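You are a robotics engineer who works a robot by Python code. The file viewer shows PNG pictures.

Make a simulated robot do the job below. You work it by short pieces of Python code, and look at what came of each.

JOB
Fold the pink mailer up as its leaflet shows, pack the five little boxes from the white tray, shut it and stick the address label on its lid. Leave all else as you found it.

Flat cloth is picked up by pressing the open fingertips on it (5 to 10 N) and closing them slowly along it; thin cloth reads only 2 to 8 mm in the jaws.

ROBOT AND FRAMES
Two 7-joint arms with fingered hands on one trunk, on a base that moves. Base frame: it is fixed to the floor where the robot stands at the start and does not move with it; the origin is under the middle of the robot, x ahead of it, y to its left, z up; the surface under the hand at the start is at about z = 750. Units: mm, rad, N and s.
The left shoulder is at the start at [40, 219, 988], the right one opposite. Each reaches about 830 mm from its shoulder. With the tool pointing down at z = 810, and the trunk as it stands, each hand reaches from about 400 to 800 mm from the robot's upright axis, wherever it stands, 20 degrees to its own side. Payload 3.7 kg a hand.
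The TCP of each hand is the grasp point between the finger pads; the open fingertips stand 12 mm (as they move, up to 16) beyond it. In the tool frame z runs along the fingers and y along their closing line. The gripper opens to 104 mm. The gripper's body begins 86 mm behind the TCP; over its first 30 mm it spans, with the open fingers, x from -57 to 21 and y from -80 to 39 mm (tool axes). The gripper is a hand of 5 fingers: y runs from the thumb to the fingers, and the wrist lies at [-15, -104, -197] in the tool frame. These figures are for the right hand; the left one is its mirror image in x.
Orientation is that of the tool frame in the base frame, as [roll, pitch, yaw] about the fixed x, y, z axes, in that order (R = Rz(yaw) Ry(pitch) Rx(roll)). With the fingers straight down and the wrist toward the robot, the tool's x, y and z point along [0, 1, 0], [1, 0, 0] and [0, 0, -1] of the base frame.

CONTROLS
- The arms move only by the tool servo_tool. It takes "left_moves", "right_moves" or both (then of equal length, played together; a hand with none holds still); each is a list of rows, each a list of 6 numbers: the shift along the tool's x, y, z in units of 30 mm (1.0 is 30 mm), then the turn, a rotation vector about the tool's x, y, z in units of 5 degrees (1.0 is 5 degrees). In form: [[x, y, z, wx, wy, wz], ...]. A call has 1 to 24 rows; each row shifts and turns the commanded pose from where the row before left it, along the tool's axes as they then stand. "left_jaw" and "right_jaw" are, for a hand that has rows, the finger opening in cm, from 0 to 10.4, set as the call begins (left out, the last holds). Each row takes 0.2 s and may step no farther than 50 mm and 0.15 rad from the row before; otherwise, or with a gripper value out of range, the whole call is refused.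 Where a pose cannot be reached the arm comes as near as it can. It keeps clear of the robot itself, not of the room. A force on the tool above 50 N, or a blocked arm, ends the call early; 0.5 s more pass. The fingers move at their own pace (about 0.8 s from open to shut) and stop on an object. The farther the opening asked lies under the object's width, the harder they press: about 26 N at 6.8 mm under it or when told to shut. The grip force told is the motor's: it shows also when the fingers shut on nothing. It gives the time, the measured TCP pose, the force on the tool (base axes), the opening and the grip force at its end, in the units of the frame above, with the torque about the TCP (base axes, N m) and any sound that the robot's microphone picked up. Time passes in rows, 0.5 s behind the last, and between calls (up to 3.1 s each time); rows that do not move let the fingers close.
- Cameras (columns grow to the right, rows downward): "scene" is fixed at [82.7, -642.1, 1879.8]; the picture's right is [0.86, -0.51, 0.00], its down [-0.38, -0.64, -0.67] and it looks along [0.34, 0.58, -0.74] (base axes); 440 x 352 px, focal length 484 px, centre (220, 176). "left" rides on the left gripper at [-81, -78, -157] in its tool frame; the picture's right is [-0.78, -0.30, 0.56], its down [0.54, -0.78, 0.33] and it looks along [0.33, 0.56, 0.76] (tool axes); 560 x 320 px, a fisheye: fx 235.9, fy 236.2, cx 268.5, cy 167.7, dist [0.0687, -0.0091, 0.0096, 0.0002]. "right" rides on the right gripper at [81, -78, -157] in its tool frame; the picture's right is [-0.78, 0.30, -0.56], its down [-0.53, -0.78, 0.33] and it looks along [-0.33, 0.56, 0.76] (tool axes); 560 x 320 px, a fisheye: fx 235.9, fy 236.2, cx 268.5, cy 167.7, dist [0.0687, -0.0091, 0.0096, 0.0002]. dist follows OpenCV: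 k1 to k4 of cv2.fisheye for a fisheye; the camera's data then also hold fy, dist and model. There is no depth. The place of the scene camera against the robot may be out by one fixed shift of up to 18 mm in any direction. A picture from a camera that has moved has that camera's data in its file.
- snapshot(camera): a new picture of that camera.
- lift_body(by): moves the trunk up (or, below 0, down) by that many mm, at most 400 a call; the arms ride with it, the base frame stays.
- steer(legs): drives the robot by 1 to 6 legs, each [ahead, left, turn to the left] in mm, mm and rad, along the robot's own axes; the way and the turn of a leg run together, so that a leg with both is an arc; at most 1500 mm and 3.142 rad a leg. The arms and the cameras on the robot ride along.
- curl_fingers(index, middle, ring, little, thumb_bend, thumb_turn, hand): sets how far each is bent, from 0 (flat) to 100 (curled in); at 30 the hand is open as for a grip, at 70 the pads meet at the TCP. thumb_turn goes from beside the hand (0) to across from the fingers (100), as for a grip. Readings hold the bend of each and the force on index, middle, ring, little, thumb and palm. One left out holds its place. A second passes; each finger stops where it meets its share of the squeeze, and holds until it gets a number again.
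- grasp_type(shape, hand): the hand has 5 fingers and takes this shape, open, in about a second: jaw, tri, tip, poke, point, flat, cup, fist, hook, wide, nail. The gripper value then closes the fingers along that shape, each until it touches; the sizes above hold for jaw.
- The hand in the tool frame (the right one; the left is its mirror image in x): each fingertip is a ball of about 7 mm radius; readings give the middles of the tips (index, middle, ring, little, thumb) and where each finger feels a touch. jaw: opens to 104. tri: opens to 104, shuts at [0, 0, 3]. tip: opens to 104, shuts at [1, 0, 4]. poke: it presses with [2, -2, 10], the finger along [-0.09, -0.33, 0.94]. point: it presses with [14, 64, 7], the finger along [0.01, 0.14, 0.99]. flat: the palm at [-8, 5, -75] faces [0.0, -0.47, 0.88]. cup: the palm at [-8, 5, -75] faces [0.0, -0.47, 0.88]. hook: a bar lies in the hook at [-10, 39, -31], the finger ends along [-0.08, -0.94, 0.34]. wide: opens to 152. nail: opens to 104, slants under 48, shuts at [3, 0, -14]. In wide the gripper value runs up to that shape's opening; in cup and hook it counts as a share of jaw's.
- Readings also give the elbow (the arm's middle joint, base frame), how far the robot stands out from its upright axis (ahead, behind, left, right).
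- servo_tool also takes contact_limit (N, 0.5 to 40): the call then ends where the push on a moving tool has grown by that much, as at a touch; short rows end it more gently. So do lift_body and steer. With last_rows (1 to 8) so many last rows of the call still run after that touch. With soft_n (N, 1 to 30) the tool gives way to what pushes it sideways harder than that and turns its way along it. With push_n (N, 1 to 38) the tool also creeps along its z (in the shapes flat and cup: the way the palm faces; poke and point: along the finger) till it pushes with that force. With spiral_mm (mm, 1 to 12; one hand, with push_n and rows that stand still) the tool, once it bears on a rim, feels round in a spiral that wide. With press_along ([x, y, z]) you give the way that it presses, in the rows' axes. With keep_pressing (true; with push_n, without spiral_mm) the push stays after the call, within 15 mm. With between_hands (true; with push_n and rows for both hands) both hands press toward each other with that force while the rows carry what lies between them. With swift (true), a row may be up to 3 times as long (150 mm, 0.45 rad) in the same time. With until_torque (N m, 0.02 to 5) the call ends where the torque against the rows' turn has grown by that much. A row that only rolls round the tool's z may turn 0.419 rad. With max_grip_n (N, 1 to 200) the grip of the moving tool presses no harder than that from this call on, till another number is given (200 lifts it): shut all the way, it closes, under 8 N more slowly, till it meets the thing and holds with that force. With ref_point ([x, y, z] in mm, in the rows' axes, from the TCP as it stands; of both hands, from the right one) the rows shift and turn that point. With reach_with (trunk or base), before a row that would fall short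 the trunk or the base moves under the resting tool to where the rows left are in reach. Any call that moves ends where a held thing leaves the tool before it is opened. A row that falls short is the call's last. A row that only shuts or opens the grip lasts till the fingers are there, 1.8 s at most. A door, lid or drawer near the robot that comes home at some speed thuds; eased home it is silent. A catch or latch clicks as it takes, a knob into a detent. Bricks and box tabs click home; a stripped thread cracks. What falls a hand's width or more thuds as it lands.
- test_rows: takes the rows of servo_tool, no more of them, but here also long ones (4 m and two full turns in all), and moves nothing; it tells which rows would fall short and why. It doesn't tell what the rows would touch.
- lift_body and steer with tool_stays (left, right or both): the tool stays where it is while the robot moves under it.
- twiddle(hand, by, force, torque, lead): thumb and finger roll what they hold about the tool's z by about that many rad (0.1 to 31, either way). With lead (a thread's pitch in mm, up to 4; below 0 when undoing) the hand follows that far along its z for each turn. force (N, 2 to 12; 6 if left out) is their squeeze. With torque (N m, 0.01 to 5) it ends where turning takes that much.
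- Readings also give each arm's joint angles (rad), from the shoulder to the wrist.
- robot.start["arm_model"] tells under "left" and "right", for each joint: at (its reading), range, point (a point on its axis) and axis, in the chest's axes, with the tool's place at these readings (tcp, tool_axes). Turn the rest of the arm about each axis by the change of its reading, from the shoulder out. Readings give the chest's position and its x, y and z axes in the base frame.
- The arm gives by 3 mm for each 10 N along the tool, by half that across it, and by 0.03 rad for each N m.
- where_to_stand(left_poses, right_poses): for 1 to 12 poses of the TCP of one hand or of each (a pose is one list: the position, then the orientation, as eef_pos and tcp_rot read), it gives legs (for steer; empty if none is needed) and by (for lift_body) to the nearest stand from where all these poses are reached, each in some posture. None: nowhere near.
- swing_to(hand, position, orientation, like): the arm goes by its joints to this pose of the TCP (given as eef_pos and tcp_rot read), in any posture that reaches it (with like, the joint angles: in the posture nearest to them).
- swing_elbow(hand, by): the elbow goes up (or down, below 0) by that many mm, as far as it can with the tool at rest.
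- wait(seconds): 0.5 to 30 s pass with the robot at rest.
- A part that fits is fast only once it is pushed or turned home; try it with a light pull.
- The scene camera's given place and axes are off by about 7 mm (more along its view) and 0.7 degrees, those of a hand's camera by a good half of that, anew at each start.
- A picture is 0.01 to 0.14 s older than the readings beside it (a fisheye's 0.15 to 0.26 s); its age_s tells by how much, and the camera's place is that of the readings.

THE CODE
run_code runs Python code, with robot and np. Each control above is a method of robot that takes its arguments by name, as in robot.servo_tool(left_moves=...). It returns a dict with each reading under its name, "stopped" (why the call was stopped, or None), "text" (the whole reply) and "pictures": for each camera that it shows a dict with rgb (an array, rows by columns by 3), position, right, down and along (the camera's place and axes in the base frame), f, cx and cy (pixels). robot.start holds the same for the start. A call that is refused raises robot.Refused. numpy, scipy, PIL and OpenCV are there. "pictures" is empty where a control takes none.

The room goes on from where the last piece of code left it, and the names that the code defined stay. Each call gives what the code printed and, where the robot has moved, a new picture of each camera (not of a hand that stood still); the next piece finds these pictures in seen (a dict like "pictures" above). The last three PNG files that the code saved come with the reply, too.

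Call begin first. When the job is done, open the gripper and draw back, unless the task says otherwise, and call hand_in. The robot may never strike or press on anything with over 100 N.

Request:
begin()

```text
The code runs in /workdir/runs/start0.
time: 0.0
left_eef_pos: [401.4, 441.6, 1024.4]
left_tcp_rot: [-3.141, 0.002, 1.571]
left_contact_force: [0.5, 0.4, 0.3]
left_wrist_torque: [0.01, 0.03, -0.01]
left_width: 103.5
left_finger_force: 0.0
left_shape: jaw
left_bend: [30.0, 30.0, 30.0, 30.0, 30.0, 97.0]
left_finger forces: [0.0, 0.0, 0.0, 0.1, 0.0, 0.0]
left_fingertips: [[-6.2, 57.3, 3.3], [11.1, 58.3, 4.2], [27.9, 60.0, -0.4], [43.6, 56.9, -19.1], [0.6, -58.9, 2.4]]
left_joint angles: [0.117, 1.841, 0.442, 1.763, 1.78, -1.428, 0.305]
left_elbow: [50.1, 521.1, 1079.7]
right_eef_pos: [423.1, 50.5, 980.7]
right_tcp_rot: [3.141, 0.0, 1.57]
right_contact_force: [-1.5, -0.2, 0.1]
right_wrist_torque: [0.0, 0.01, 0.0]
right_width: 103.6
right_finger_force: 0.0
right_shape: jaw
right_bend: [30.0, 30.0, 30.0, 30.0, 30.0, 97.0]
right_finger forces: [0.1, 0.0, 0.1, 0.0, 0.0, 0.0]
right_fingertips: [[5.8, 58.0, 2.6], [-10.5, 59.3, 3.2], [-28.6, 59.0, 0.4], [-43.7, 57.0, -18.9], [0.4, -58.6, 1.6]]
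right_joint angles: [2.012, 0.175, -1.398, 1.752, -1.745, 1.738, -1.595]
right_elbow: [322.7, -256.0, 1128.8]
trunk travel left (down, up): [-225.0, 246.0]
robot x, y, heading: [-2.8, 3.6, -0.001]
stands out: [499.0, 428.0, 593.0, 307.0]
chest position: [0.3, 1.9, 988.9]
chest axes: [[1.0, 0.0, -0.0006], [0.0, 1.0, -0.0022], [0.0006, 0.0022, 1.0]]
at 0 s; pictures: scene, right, left
```

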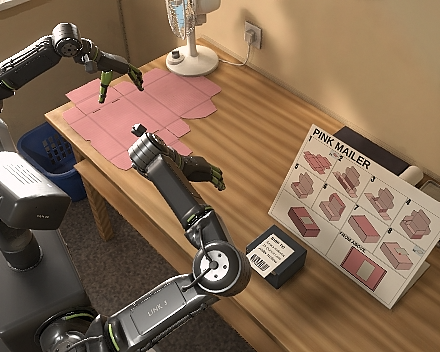

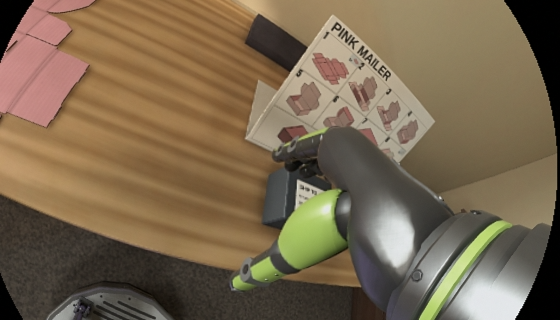

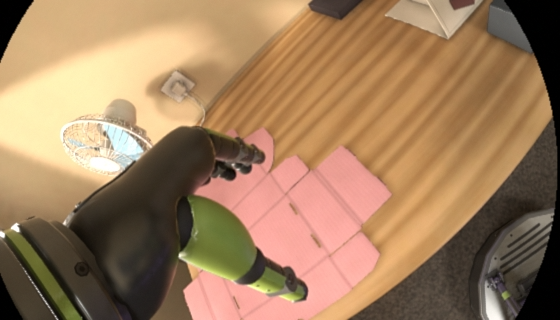

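```python
import numpy as np, cv2, os
from PIL import Image
print(os.getcwd())
print(robot.start.keys())
for k,v in robot.start['pictures'].items():
    print(k,{a:(b if a!='rgb' else b.shape) for a,b in v.items()})
print(robot.start['arm_model'])
def save(img,name,s=3,crop=None):
    if crop is not None:
        x0,y0,x1,y1=crop
        img=img[y0:y1,x0:x1]
    im=cv2.resize(img,None,fx=s,fy=s,interpolation=cv2.INTER_CUBIC)
    Image.fromarray(im).save(name)
P=robot.start['pictures']
save(P['scene']['rgb'],'a.png',3)
save(P['scene']['rgb'],'b.png',6,(260,110,440,320))
save(P['left']['rgb'],'c.png',2.5)
```

```text
/workdir/runs/start0
dict_keys(['stopped', 'text', 'time', 'left_eef_pos', 'left_tcp_rot', 'left_contact_force', 'left_wrist_torque', 'left_width', 'left_finger_force', 'left_shape', 'left_bend', 'left_finger forces', 'left_fingertips', 'left_joint angles', 'left_elbow', 'right_eef_pos', 'right_tcp_rot', 'right_contact_force', 'right_wrist_torque', 'right_width', 'right_finger_force', 'right_shape', 'right_bend', 'right_finger forces', 'right_fingertips', 'right_joint angles', 'right_elbow', 'trunk travel left (down, up)', 'robot x, y, heading', 'stands out', 'chest position', 'chest axes', 'pictures', 'arm_model'])
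scene {'position': array([  82.7, -642.1, 1879.8]), 'right': array([ 0.8612, -0.5083,  0.    ]), 'down': array([-0.3761, -0.6371, -0.6728]), 'along': array([ 0.342 ,  0.5794, -0.7398]), 'f': 483.6, 'cx': 220.0, 'cy': 176.0, 'age_s': 0.07, 'rgb': (352, 440, 3)}
right {'position': array([ 344. ,  132. , 1139.3]), 'right': array([ 0.2971, -0.7755,  0.5572]), 'down': array([-0.7777, -0.5351, -0.3301]), 'along': array([ 0.5541, -0.3353, -0.762 ]), 'f': 235.9, 'cx': 268.5, 'cy': 167.7, 'fy': 236.2, 'dist': array([ 0.0687, -0.0091,  0.0096,  0.0002]), 'model': 'fisheye', 'age_s': 0.226, 'rgb': (320, 560, 3)}
left {'position': array([ 323.4,  361.9, 1181.3]), 'right': array([-0.2961, -0.7765, -0.5563]), 'down': array([-0.7776,  0.5342, -0.3317]), 'along': array([ 0.5547,  0.3343, -0.7619]), 'f': 235.9, 'cx': 268.5, 'cy': 167.7, 'fy': 236.2, 'dist': array([ 0.0687, -0.0091,  0.0096,  0.0002]), 'model': 'fisheye', 'age_s': 0.246, 'rgb': (320, 560, 3)}
{'left': {'at': [0.11641, 1.84062, 0.44192, 1.76296, 1.77954, -1.42681, 0.30473], 'range': [[-1.15192, 2.96706], [-0.40143, 2.56563], [-2.56563, 2.56563], [0.03491, 2.51327], [-2.86234, 2.86234], [-2.00713, 2.00713], [-3.00197, 3.00197]], 'point': [[39.4, 148.5, 0.9], [39.4, 217.0, 1.1], [36.4, 308.7, 26.5], [46.5, 520.2, 96.0], [127.9, 510.9, 145.8], [295.1, 451.8, 236.2], [328.3, 451.9, 192.4]], 'axis': [[0.0, -1.0, -0.0022], [0.9932, -0.0003, 0.1167], [0.0311, -0.9633, -0.2668], [0.5265, 0.2427, -0.8148], [-0.8399, 0.297, -0.4543], [-0.238, -0.9538, -0.1835], [-0.6032, -0.0029, 0.7976]], 'slides': [False, False, False, False, False, False, False], 'tcp': [399.9, 437.4, 39.1], 'tool_axes': [[-0.0014, 1.0, 0.0026], [1.0, 0.0014, 0.0017], [0.0017, 0.0026, -1.0]]}, 'right': {'at': [2.01271, 0.17401, -1.39783, 1.75249, -1.74603, 1.7387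, -1.59471], 'range': [[-1.15192, 2.96706], [-0.40143, 2.56563], [-2.56563, 2.56563], [0.03491, 2.51327], [-2.86234, 2.86234], [-2.00713, 2.00713], [-3.00197, 3.00197]], 'point': [[39.4, -152.8, 0.3], [39.4, -221.3, 0.1], [124.1, -237.8, 40.2], [323.3, -257.1, 138.4], [333.5, -164.7, 161.6], [317.2, 31.4, 191.7], [350.3, 31.6, 147.8]], 'axis': [[0.0, -1.0, -0.0022], [0.4282, 0.002, -0.9037], [0.89, -0.1741, 0.4213], [-0.4487, -0.1715, 0.8771], [-0.0817, 0.9852, 0.1508], [-0.7981, 0.026, -0.602], [0.6023, 0.0026, -0.7983]], 'slides': [False, False, False, False, False, False, False], 'tcp': [421.8, 47.1, -5.5], 'tool_axes': [[0.0001, 1.0, 0.0033], [1.0, -0.0001, 0.0006], [0.0006, 0.0033, -1.0]]}}
at 0 s; pictures: a.png, b.png, c.png
```

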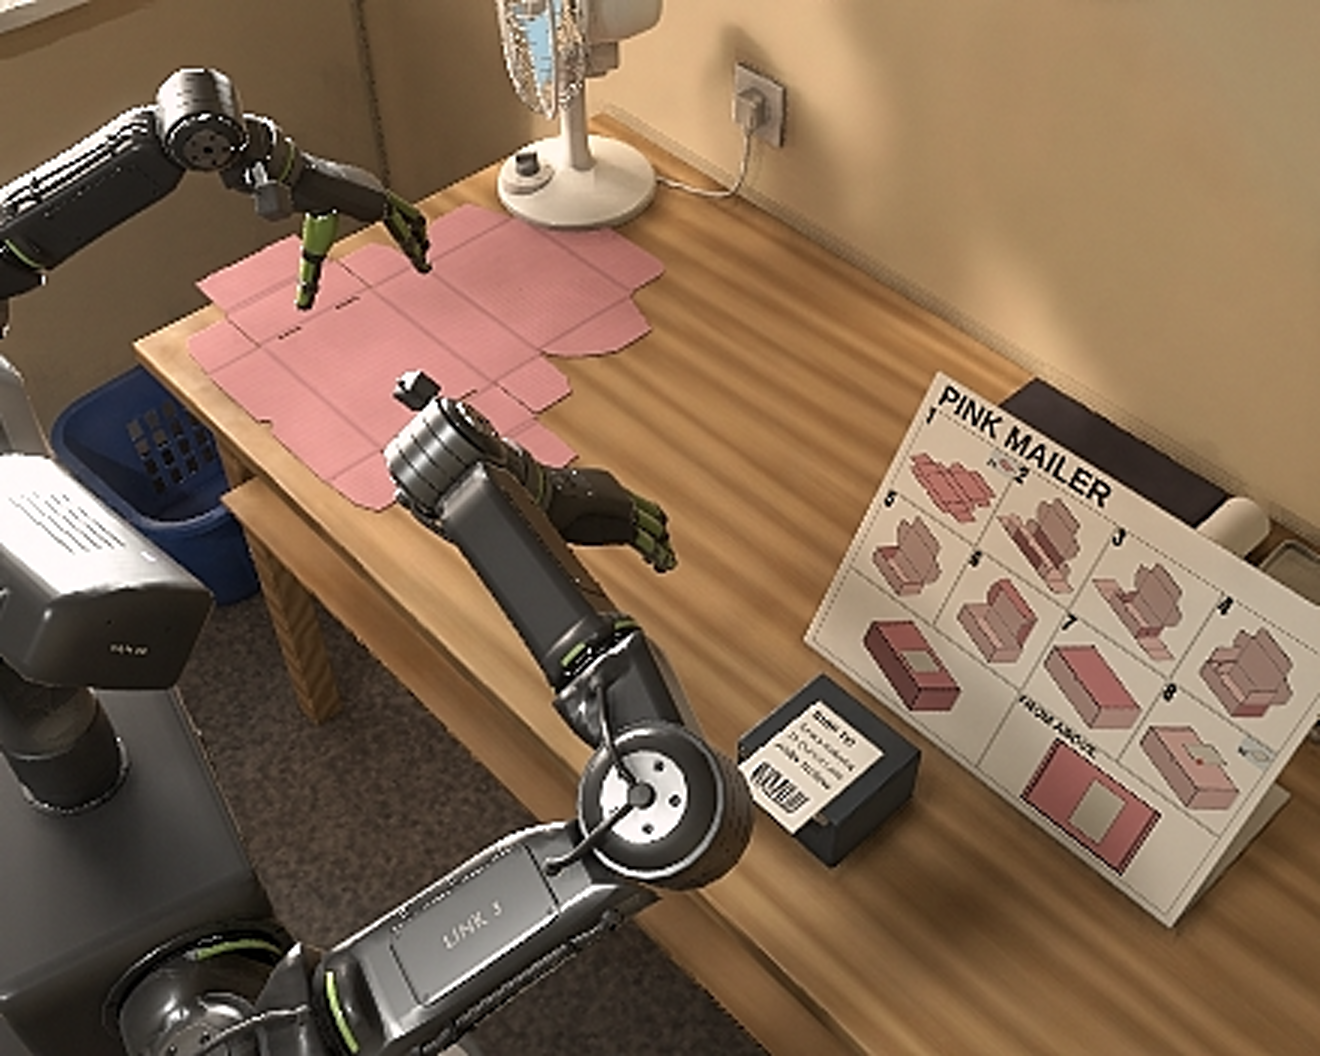

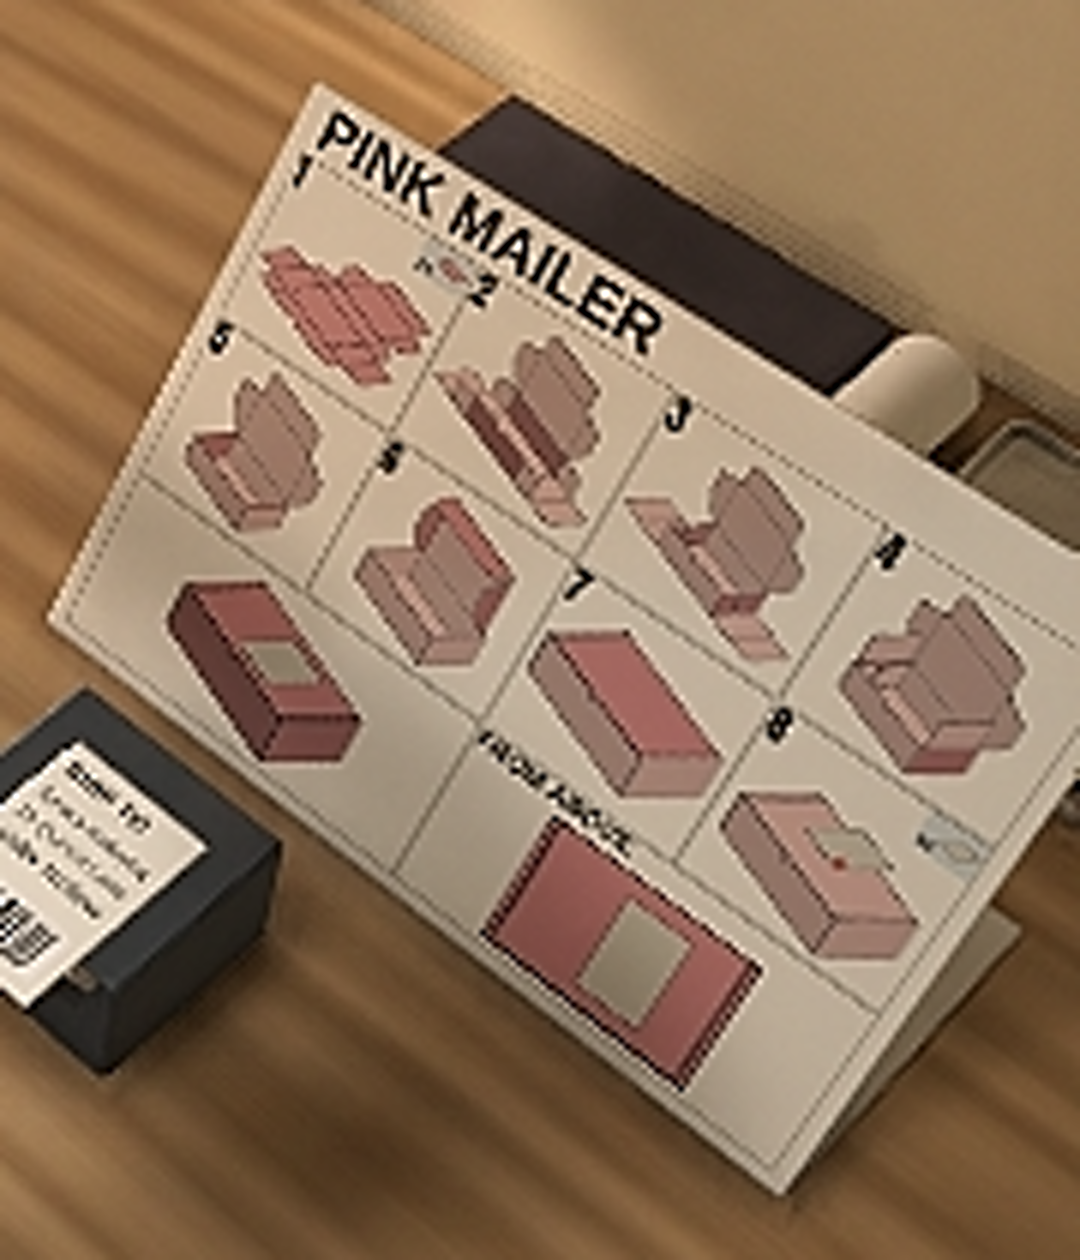

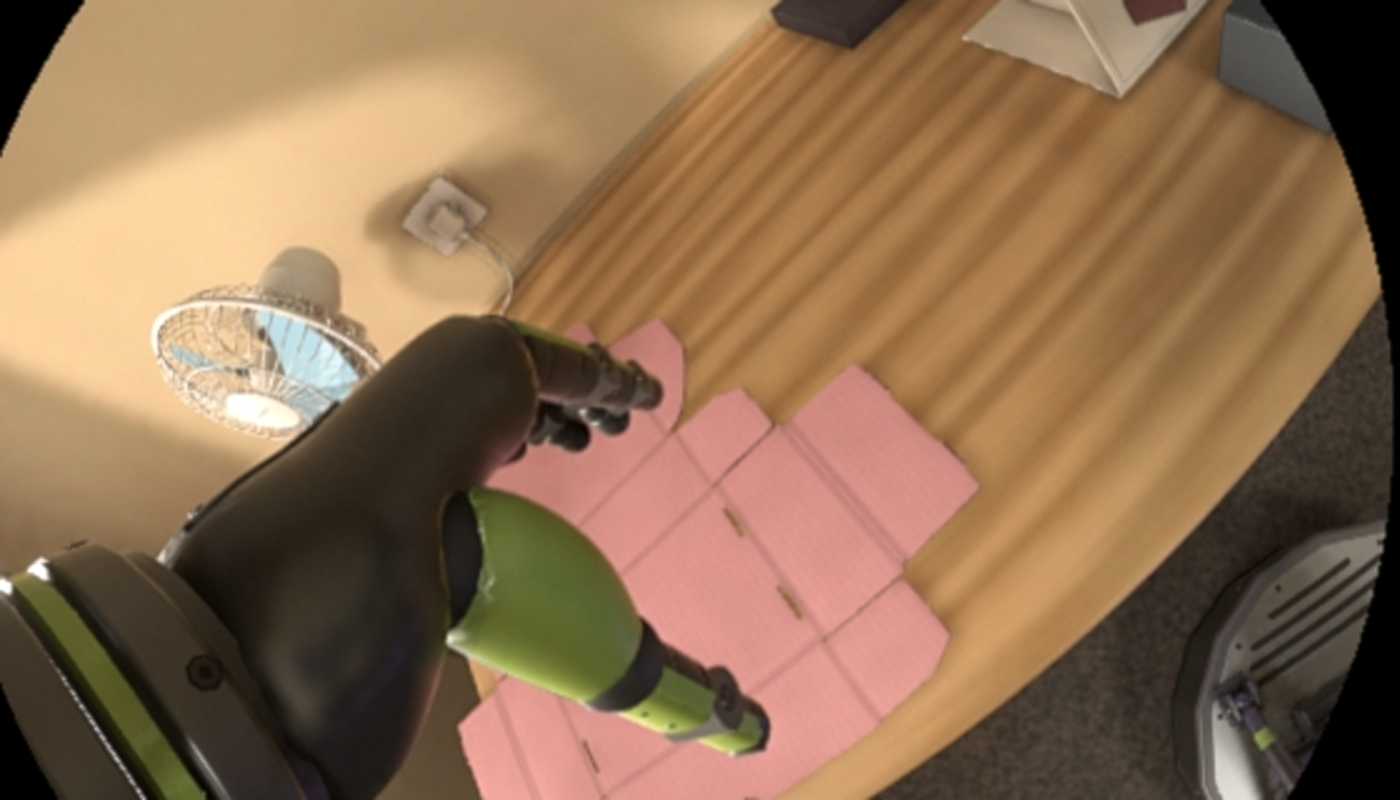

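```python
from scipy.spatial.transform import Rotation as Rot, Slerp
import pickle, time
np.set_printoptions(precision=1,suppress=True,linewidth=160)
ST={'r':robot.start}
def upd(r):
    ST['r']=r; return r
def pose(h,r=None):
    r=r or ST['r']
    return np.array(r[h+'_eef_pos'],float), Rot.from_euler('xyz',r[h+'_tcp_rot']).as_matrix()
def ray(c,u,v):
    if c.get('model')=='fisheye':
        x=(u-c['cx'])/c['f']; y=(v-c['cy'])/c['fy']
        td=np.hypot(x,y); th=td; k=c['dist']
        for _ in range(20):
            f=th*(1+k[0]*th**2+k[1]*th**4+k[2]*th**6+k[3]*th**8)-td
            df=1+3*k[0]*th**2+5*k[1]*th**4+7*k[2]*th**6+9*k[3]*th**8
            th-=f/df
        s=np.sin(th)/max(td,1e-9)
        d=np.array([x*s,y*s,np.cos(th)])
    else:
        d=np.array([(u-c['cx'])/c['f'],(v-c['cy'])/c['f'],1.]); d/=np.linalg.norm(d)
    return d[0]*c['right']+d[1]*c['down']+d[2]*c['along']
def onz(c,u,v,z=750):
    d=ray(c,u,v); t=(z-c['position'][2])/d[2]; return c['position']+t*d
def proj(c,P):
    P=np.asarray(P,float); Q=P-c['position']
    x=Q@c['right']; y=Q@c['down']; z=Q@c['along']
    if c.get('model')=='fisheye':
        r=np.hypot(x,y); th=np.arctan2(r,z); k=c['dist']
        td=th*(1+k[0]*th**2+k[1]*th**4+k[2]*th**6+k[3]*th**8)
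        s=td/np.maximum(r,1e-9)
        return np.stack([c['cx']+c['f']*x*s,c['cy']+c['fy']*y*s],-1)
    return np.stack([c['cx']+c['f']*x/z,c['cy']+c['f']*y/z],-1)
def tri(obs):
    A=np.zeros((3,3));b=np.zeros(3)
    for c,u,v in obs:
        d=ray(c,u,v); M=np.eye(3)-np.outer(d,d); A+=M; b+=M@c['position']
    p=np.linalg.solve(A,b)
    return p,[float(np.linalg.norm(proj(c,p)-[u,v])) for c,u,v in obs]
def topview(c,x0,x1,y0,y1,z=750,s=2.,grid=50,name=None):
    # image up = +x, left = +y
    H=int((x1-x0)*s);W=int((y1-y0)*s)
    X=x1-(np.arange(H)+.5)/s; Y=y1-(np.arange(W)+.5)/s
    XX,YY=np.meshgrid(X,Y,indexing='ij')
    uv=proj(c,np.stack([XX,YY,np.full_like(XX,z)],-1)).astype(np.float32)
    im=cv2.remap(c['rgb'],uv[...,0],uv[...,1],cv2.INTER_CUBIC).copy()
    if grid:
        for x in np.arange(np.ceil(x0/grid)*grid,x1,grid):
            r=int((x1-x)*s); 
            cv2.putText(im,str(int(x)),(2,r-2),0,0.4,(0,0,255),1)
            for y in np.arange(np.ceil(y0/grid)*grid,y1,grid):
                cc=int((y1-y)*s); cv2.drawMarker(im,(cc,r),(0,0,255),cv2.MARKER_CROSS,7,1)
        for y in np.arange(np.ceil(y0/grid)*grid,y1,grid):
            cc=int((y1-y)*s); cv2.putText(im,str(int(y)),(cc+2,12),0,0.4,(0,0,255),1)
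    if name: Image.fromarray(im).save(name)
    return im
S=P['scene']
topview(S,200,1000,-800,750,s=0.9,grid=100,name='a.png')
topview(P['left'],250,900,50,750,s=1.6,name='b.png')
for n,(u,v) in dict(lfBL=(805,640),lfBR=(1172,927),corner=(135,345),far=(597,117),fan=(577,190)).items():
    print(n,onz(S,u/3,v/3))
```

```text
lfBL [652.1  42.  750. ]
lfBR [ 745.4 -367.5  750. ]
corner [216.9 813.3 750. ]
far [928.5 966.5 750. ]
fan [819.7 824.6 750. ]
at 0 s; pictures: a.png, b.png
```

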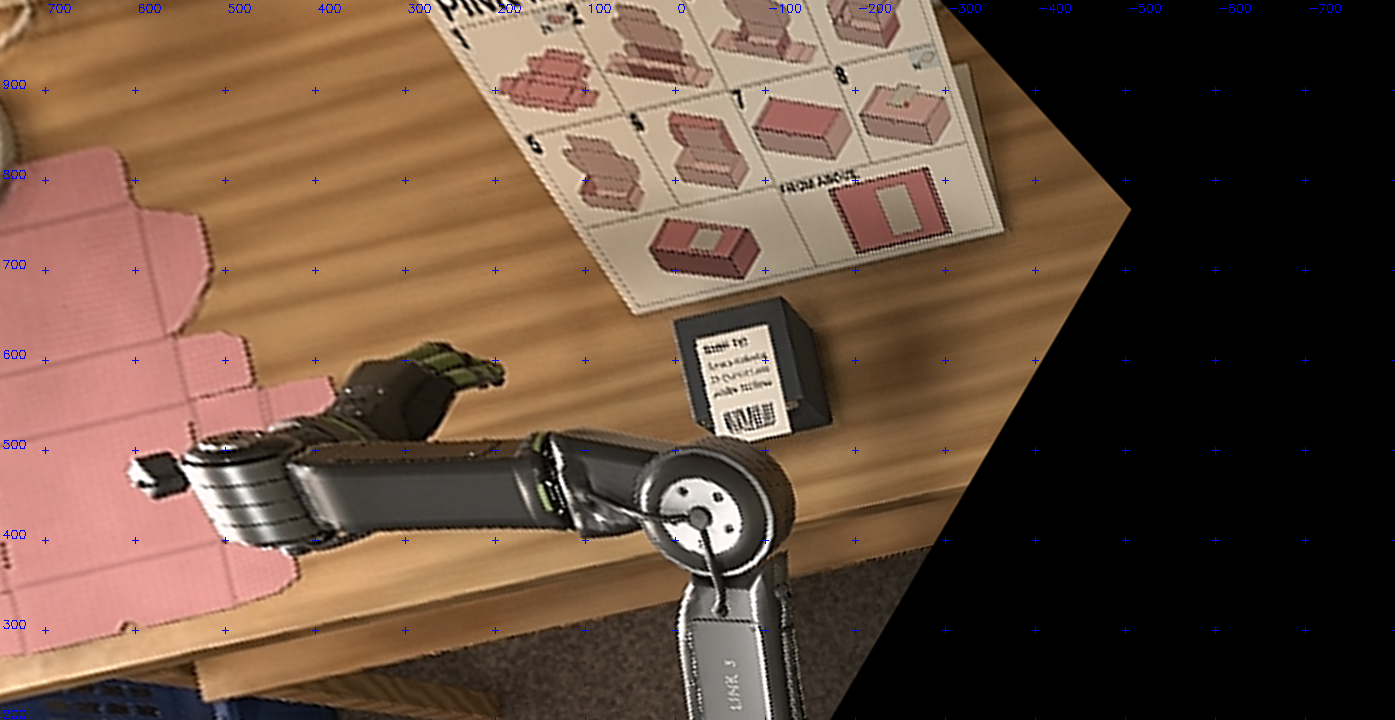

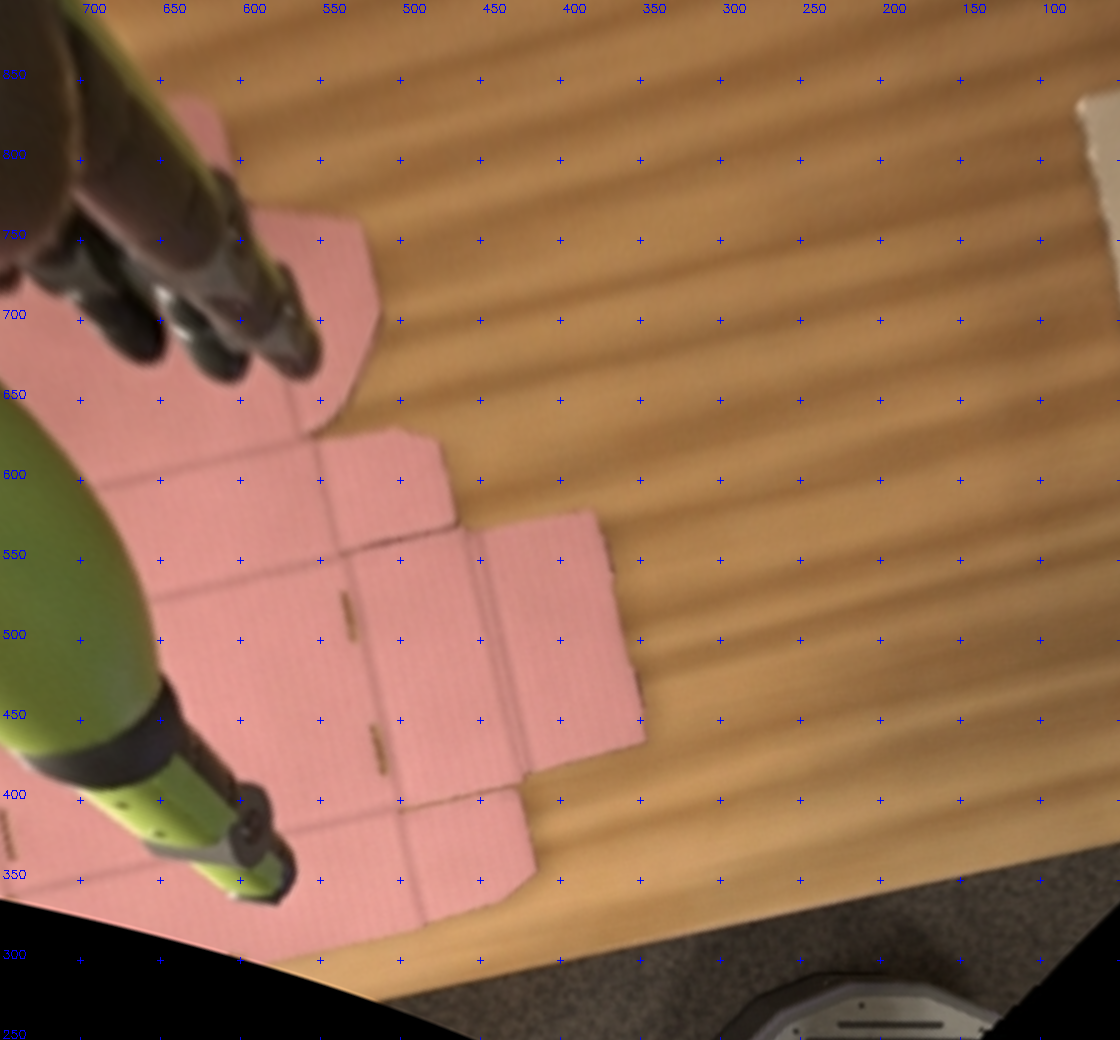

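```python
Rr=P['right']
print(tri([(S,938/3,372/3),(Rr,333,15)]))
print(tri([(S,805/3,640/3),(Rr,246,138),(P['left'],1120/2.5,96/2.5)]))
def rows_between(p0,R0,p1,R1,n):
    rows=[]; rv=Rot.from_matrix(R0.T@R1).as_rotvec(); Rk=R0.copy(); dR=Rot.from_rotvec(rv/n).as_matrix()
    for i in range(n):
        d=Rk.T@((p1-p0)/n)
        rows.append(list(d/30)+list(np.degrees(rv/n)/5)); Rk=Rk@dR
    return rows
def nsteps(p0,R0,p1,R1,step=35,astep=0.12):
    a=np.linalg.norm(Rot.from_matrix(R0.T@R1).as_rotvec())
    return max(1,int(np.ceil(np.linalg.norm(p1-p0)/step)),int(np.ceil(a/astep)))
def eul(R): return list(Rot.from_matrix(R).as_euler('xyz'))
def show(r=None,h=('left','right')):
    r=r or ST['r']
    if isinstance(h,str): h=(h,)
    for k in h:
        print(k,'pos',np.round(r[k+'_eef_pos'],1),'rpy',[round(float(np.degrees(a)),1) for a in r[k+'_tcp_rot']],'F',r[k+'_contact_force'],'w',r[k+'_width'],'gf',r[k+'_finger_force'],'ff',r[k+'_finger forces'])
    if r.get('stopped'): print('STOPPED',r['stopped'])
RD=np.array([[0,1,0],[1,0,0],[0,0,-1.]]).T
CAMP={'right':np.array([81,-78,-157.]),'left':np.array([-81,-78,-157.])}
def camaxes(h):
    p,R=pose(h,robot.start); c=robot.start['pictures'][h]
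    return R.T@(c['position']-p), R.T@np.stack([c['right'],c['down'],c['along']],1)
print(camaxes('right'),camaxes('left'))
print(robot.test_rows(right_moves=[[0,0,-1,0,0,0]])['text'])
help(robot.servo_tool)
print([a for a in dir(robot) if not a.startswith('_')])
```

```text
(array([ 788.9,   67.5, 1017.4]), [0.5193352939637487, 0.7899032129838223])
(array([647.4,  36.9, 758.7]), [0.10647533742257274, 1.3457364812602142, 1.3911898171434203])
(array([  81.4,  -79.1, -158.6]), array([[-0.8, -0.5, -0.3],
       [ 0.3, -0.8,  0.6],
       [-0.6,  0.3,  0.8]])) (array([ -80. ,  -78.1, -156.7]), array([[-0.8,  0.5,  0.3],
       [-0.3, -0.8,  0.6],
       [ 0.6,  0.3,  0.8]]))
every row is in reach
right fingertips at the last pose, as now bent (base frame): [[480.0, 56.0, 1009.0], [481.0, 39.0, 1008.0], [481.0, 22.0, 1012.0], [479.0, 7.0, 1031.0], [363.0, 50.0, 1010.0]]
Help on function call in module __main__:

call(**given)

['Refused', 'start']
at 0 s; pictures: scene
```

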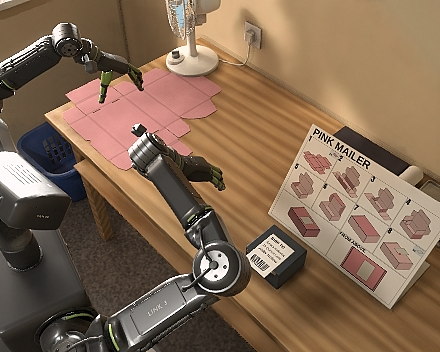

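```python
def servo(**k):
    return upd(robot.servo_tool(**k))
def goto(h,p1,R1=None,step=35,astep=0.12,jaw=None,n=None,test=False,**k):
    p0,R0=pose(h); p1=np.array(p1,float); R1=R0 if R1 is None else R1
    n=n or nsteps(p0,R0,p1,R1,step,astep)
    rows=rows_between(p0,R0,p1,R1,n)
    if test:
        print(robot.test_rows(**{h+'_moves':rows_between(p0,R0,p1,R1,min(n,24))})['text']); return
    for i in range(0,n,24):
        kw={h+'_moves':rows[i:i+24]}
        if jaw is not None: kw[h+'_jaw']=jaw
        r=servo(**kw,**k)
        if r['stopped']: print('STOPPED',r['stopped']); break
    return r
def snap(c):
    r=robot.snapshot(camera=c); return r['pictures'][c]
L0=np.array([647.4,36.9,757]); Lu=np.array([745.4-652,-367.5-42,0]); Lu/=np.linalg.norm(Lu)
Lv=np.array([788.9,67.5,1017.4])-L0; Lv-=Lu*(Lv@Lu); Lv/=np.linalg.norm(Lv); Ln=np.cross(Lu,Lv)
print(Ln*100)
RL=np.stack([-Lu,Lv,-Ln],1); print(np.linalg.det(RL))
def planeview(c,O,U,V,u0,u1,v0,v1,s,name=None):
    W=int((u1-u0)*s);H=int((v1-v0)*s)
    uu,vv=np.meshgrid(u0+(np.arange(W)+.5)/s,v1-(np.arange(H)+.5)/s)
    uv=proj(c,O+uu[...,None]*U+vv[...,None]*V).astype(np.float32)
    im=cv2.remap(c['rgb'],uv[...,0],uv[...,1],cv2.INTER_LANCZOS4)
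    if name: Image.fromarray(im).save(name)
    return im
tp=L0+Lu*200+Lv*215+Ln*110
print(tp)
goto('right',tp,RL,test=True)
```

```text
[-85.2 -19.4  48.6]
0.9999999999999998
[ 700.  -156.2  998.4]
right hand would fall short: row 9, 10 (row 9: joint 5 at its end (1 is at the shoulder); short by 33.0 mm and 0.105 rad; another posture of the arm reaches the last pose; with reach_with the robot looks for a place from which the rows are in reach)
right fingertips at the last pose, as now bent (base frame): [[728.0, -144.0, 1048.0], [733.0, -160.0, 1049.0], [734.0, -177.0, 1051.0], [720.0, -196.0, 1058.0], [673.0, -162.0, 947.0]]
at 0 s; pictures: scene
```

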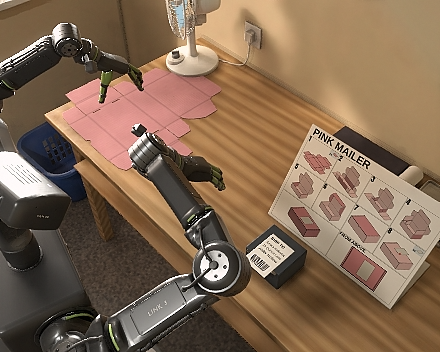

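```python
AM=robot.start['arm_model']
def fk(h,q,full=False):
    m=AM[h]; R=np.eye(3); t=np.zeros(3); pts=[];axs=[]
    for i in range(7):
        a=np.array(m['axis'][i]); a=a/np.linalg.norm(a); p=np.array(m['point'][i])
        pts.append(R@p+t); axs.append(R@a)
        Ri=Rot.from_rotvec(a*(q[i]-m['at'][i])).as_matrix()
        t=R@(p-Ri@p)+t; R=R@Ri
    P_=R@np.array(m['tcp'])+t; RR=R@np.array(m['tool_axes']).T
    if full: return P_,RR,np.array(pts),np.array(axs)
    return P_,RR
def chest(r=None):
    r=r or ST['r']; return np.array(r['chest position']),np.array(r['chest axes']).T
def ik(h,p,R,q0,ch=None,it=100,margin=0.05):
    cp,cR=ch or chest(); pl=cR.T@(np.array(p)-cp); Rl=cR.T@R
    q=np.array(q0,float); rg=np.array(AM[h]['range'])
    for _ in range(it):
        P_,RR,pts,axs=fk(h,q,True)
        e=np.r_[(pl-P_)/300,Rot.from_matrix(Rl@RR.T).as_rotvec()]
        if np.linalg.norm(e)<1e-3: break
        J=np.vstack([np.cross(axs,P_-pts).T/300,axs.T])
        dq=J.T@np.linalg.solve(J@J.T+0.003*np.eye(6),e)
        dq*=min(1,0.4/np.abs(dq).max())
        q=np.clip(q+dq,rg[:,0]+margin,rg[:,1]-margin)
    return q,np.linalg.norm(e)
def iks(h,p,R,N=30,ch=None):
    rg=np.array(AM[h]['range']); out=[]; rs=np.random.RandomState(0); cp,cR=ch or chest()
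    for _ in range(N):
        q,e=ik(h,p,R,rg[:,0]+(rg[:,1]-rg[:,0])*(0.15+0.7*rs.rand(7)),ch=(cp,cR),it=60)
        if e<3e-3:
            m=np.min(np.minimum(q-rg[:,0],rg[:,1]-q)); el=cR@fk(h,q,True)[2][3]+cp
            out.append((m,q,el))
    out.sort(key=lambda a:-a[0]); return out
tp=L0+Lu*200+Lv*200+Ln*220
for m,q,el in iks('right',tp,RL)[:10]: print(round(m,2),np.round(q,2).tolist(),el)
print(tp)
```

```text
0.46 [0.76, 0.2, -0.06, 2.06, 0.33, -1.07, 0.07] [ 267.6 -282.2  777.1]
0.46 [0.77, 0.32, -0.14, 2.06, 0.33, -1.03, 0.21] [ 263.9 -315.6  785.8]
0.46 [0.96, 0.76, -0.57, 2.06, 0.24, -0.88, 0.81] [ 243.2 -430.6  867.1]
0.46 [1.11, 0.89, -0.8, 2.06, 0.19, -0.84, 1.04] [ 235.  -456.6  908.2]
0.46 [0.89, 0.67, -0.46, 2.06, 0.27, -0.91, 0.67] [ 248.2 -410.   844. ]
0.46 [1.0, 0.8, -0.63, 2.06, 0.23, -0.86, 0.88] [ 240.8 -439.   878.4]
0.46 [0.92, 0.72, -0.51, 2.06, 0.26, -0.89, 0.74] [ 245.7 -420.5  855. ]
0.46 [0.75, 0.16, -0.03, 2.06, 0.33, -1.08, 0.03] [ 268.6 -270.4  775. ]
0.46 [0.76, 0.29, -0.11, 2.06, 0.33, -1.04, 0.17] [ 264.9 -306.6  783. ]
0.45 [2.17, 0.97, -2.12, 2.06, -0.1, -0.81, 1.96] [ 205.7 -471.1 1090. ]
[ 599.1 -179.2 1038.7]
at 0 s; pictures: none, as the robot has not moved
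```

```python
r=upd(robot.swing_to(hand='right',position=list(tp),orientation=eul(RL),like=[1.11,0.89,-0.8,2.06,0.19,-0.84,1.04]))
print(r['text'])
r=goto('right',L0+Lu*200+Lv*215+Ln*110,RL,jaw=1.0)
show(r,'right')
c=snap('right'); planeview(c,L0,Lu,Lv,-10,430,-10,310,3,'a.png')
```

```text
time: 4.8
left_eef_pos: [400.3, 442.1, 1023.9]
left_tcp_rot: [-3.141, 0.002, 1.571]
left_contact_force: [1.1, 0.1, -0.3]
left_wrist_torque: [-0.02, 0.0, 0.02]
left_width: 103.5
left_finger_force: 0.1
left_shape: jaw
left_bend: [30.0, 30.0, 30.0, 30.0, 30.0, 97.0]
left_finger forces: [0.1, 0.0, 0.0, 0.1, 0.0, 0.1]
left_fingertips: [[-6.2, 57.3, 3.3], [11.1, 58.3, 4.2], [27.9, 60.0, -0.4], [43.6, 56.9, -19.1], [0.6, -58.9, 2.4]]
left_joint angles: [0.119, 1.836, 0.44, 1.763, 1.777, -1.428, 0.302]
left_elbow: [50.1, 521.1, 1079.7]
right_eef_pos: [599.8, -180.2, 1039.8]
right_tcp_rot: [2.08, 0.003, 1.795]
right_contact_force: [0.7, -0.8, 0.1]
right_wrist_torque: [0.0, 0.02, -0.07]
right_width: 103.5
right_finger_force: 0.1
right_shape: jaw
right_bend: [30.0, 30.0, 30.0, 30.0, 30.0, 97.0]
right_finger forces: [0.0, 0.0, 0.0, 0.0, 0.0, 0.0]
right_fingertips: [[5.8, 58.0, 2.6], [-10.5, 59.3, 3.2], [-28.6, 59.0, 0.4], [-43.7, 57.0, -18.9], [0.4, -58.6, 1.6]]
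right_joint angles: [1.742, 1.04, -1.588, 2.058, 0.017, -0.794, 1.599]
right_elbow: [218.2, -482.0, 1017.9]
trunk travel left (down, up): [-225.0, 246.0]
robot x, y, heading: [-2.8, 3.6, -0.001]
stands out: [644.0, 428.0, 592.0, 547.0]
chest position: [-1.2, 1.2, 988.4]
chest axes: [[1.0, 0.0, -0.0005], [0.0, 1.0, -0.0007], [0.0005, 0.0007, 1.0]]
right pos [ 701.  -157.3  997.5] rpy [118.9, -0.1, 102.9] F [0.1, -1.1, 1.2] w 16.1 gf 0.0 ff [0.0, 0.1, 0.0, 0.1, 0.0, 0.1]
at 6 s; pictures: scene, right, a.png
```

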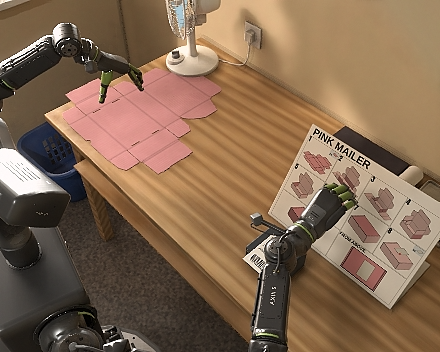

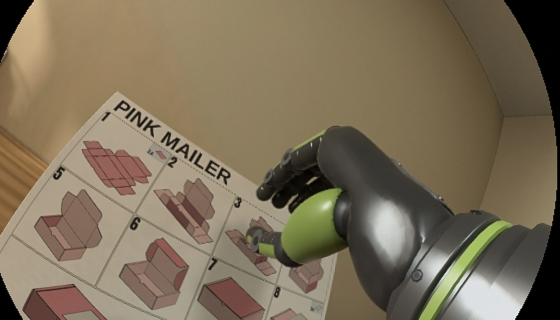

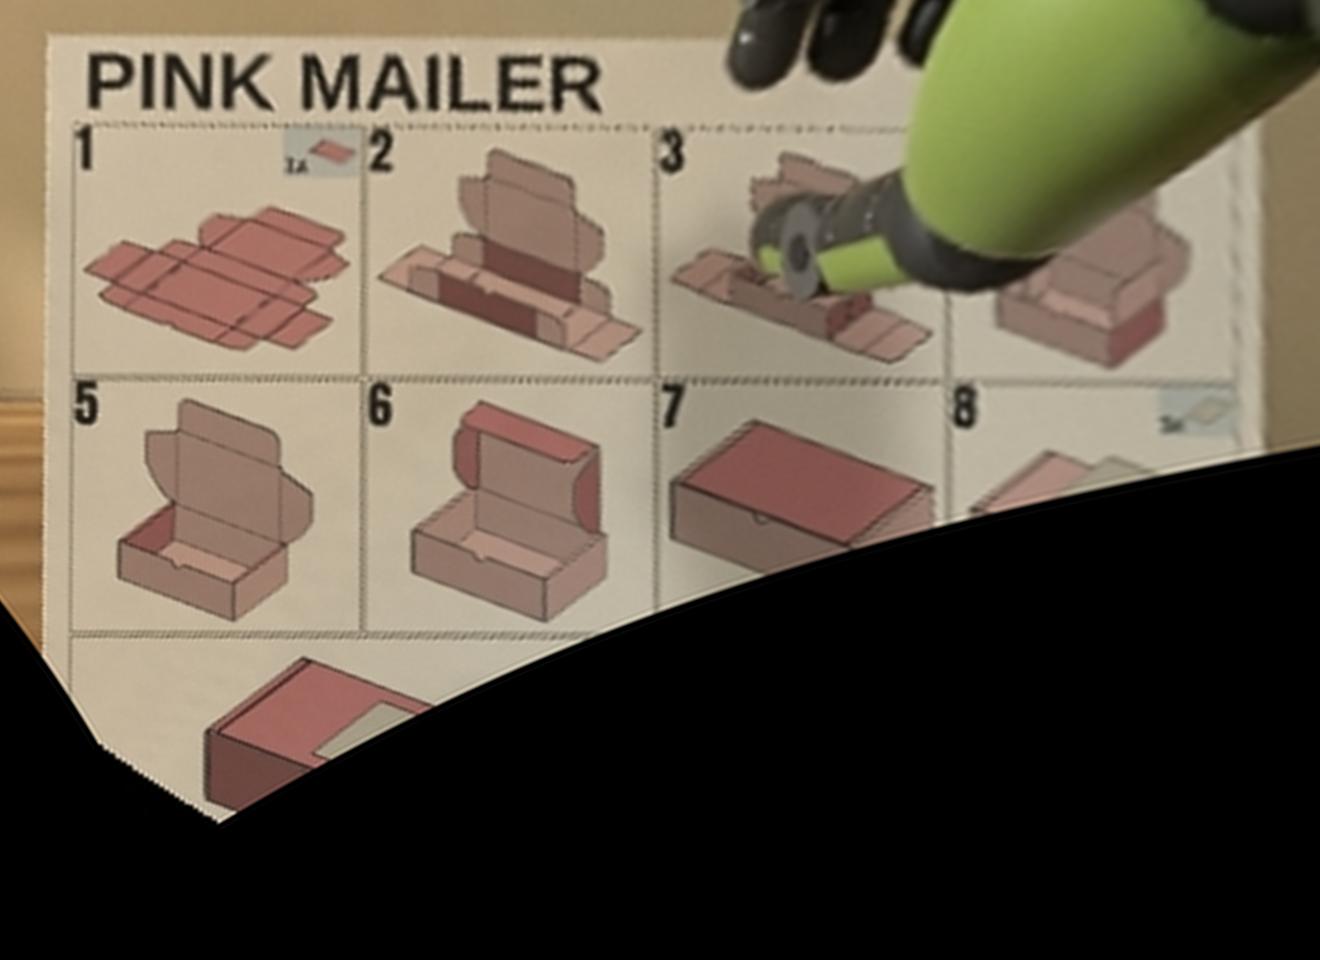

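```python
r=goto('right',L0+Lu*190+Lv*235+Ln*45,RL)
c=snap('right'); planeview(c,L0,Lu,Lv,0,220,90,280,6,'a.png')
r=goto('right',L0+Lu*400+Lv*235+Ln*45,RL)
c=snap('right'); planeview(c,L0,Lu,Lv,200,420,90,280,6,'b.png')
r=goto('right',L0+Lu*420+Lv*140+Ln*50,RL)
c=snap('right'); planeview(c,L0,Lu,Lv,180,420,0,200,5,'c.png')
show(r,'right')
```

```text
right pos [ 763.  -366.4  902.6] rpy [119.0, 0.3, 103.0] F [-0.5, -0.2, -0.8] w 10.1 gf 0.0 ff [0.0, 0.0, 0.1, 0.1, 0.0, 0.0]
at 10 s; pictures: scene, right, a.png, b.png, c.png
```

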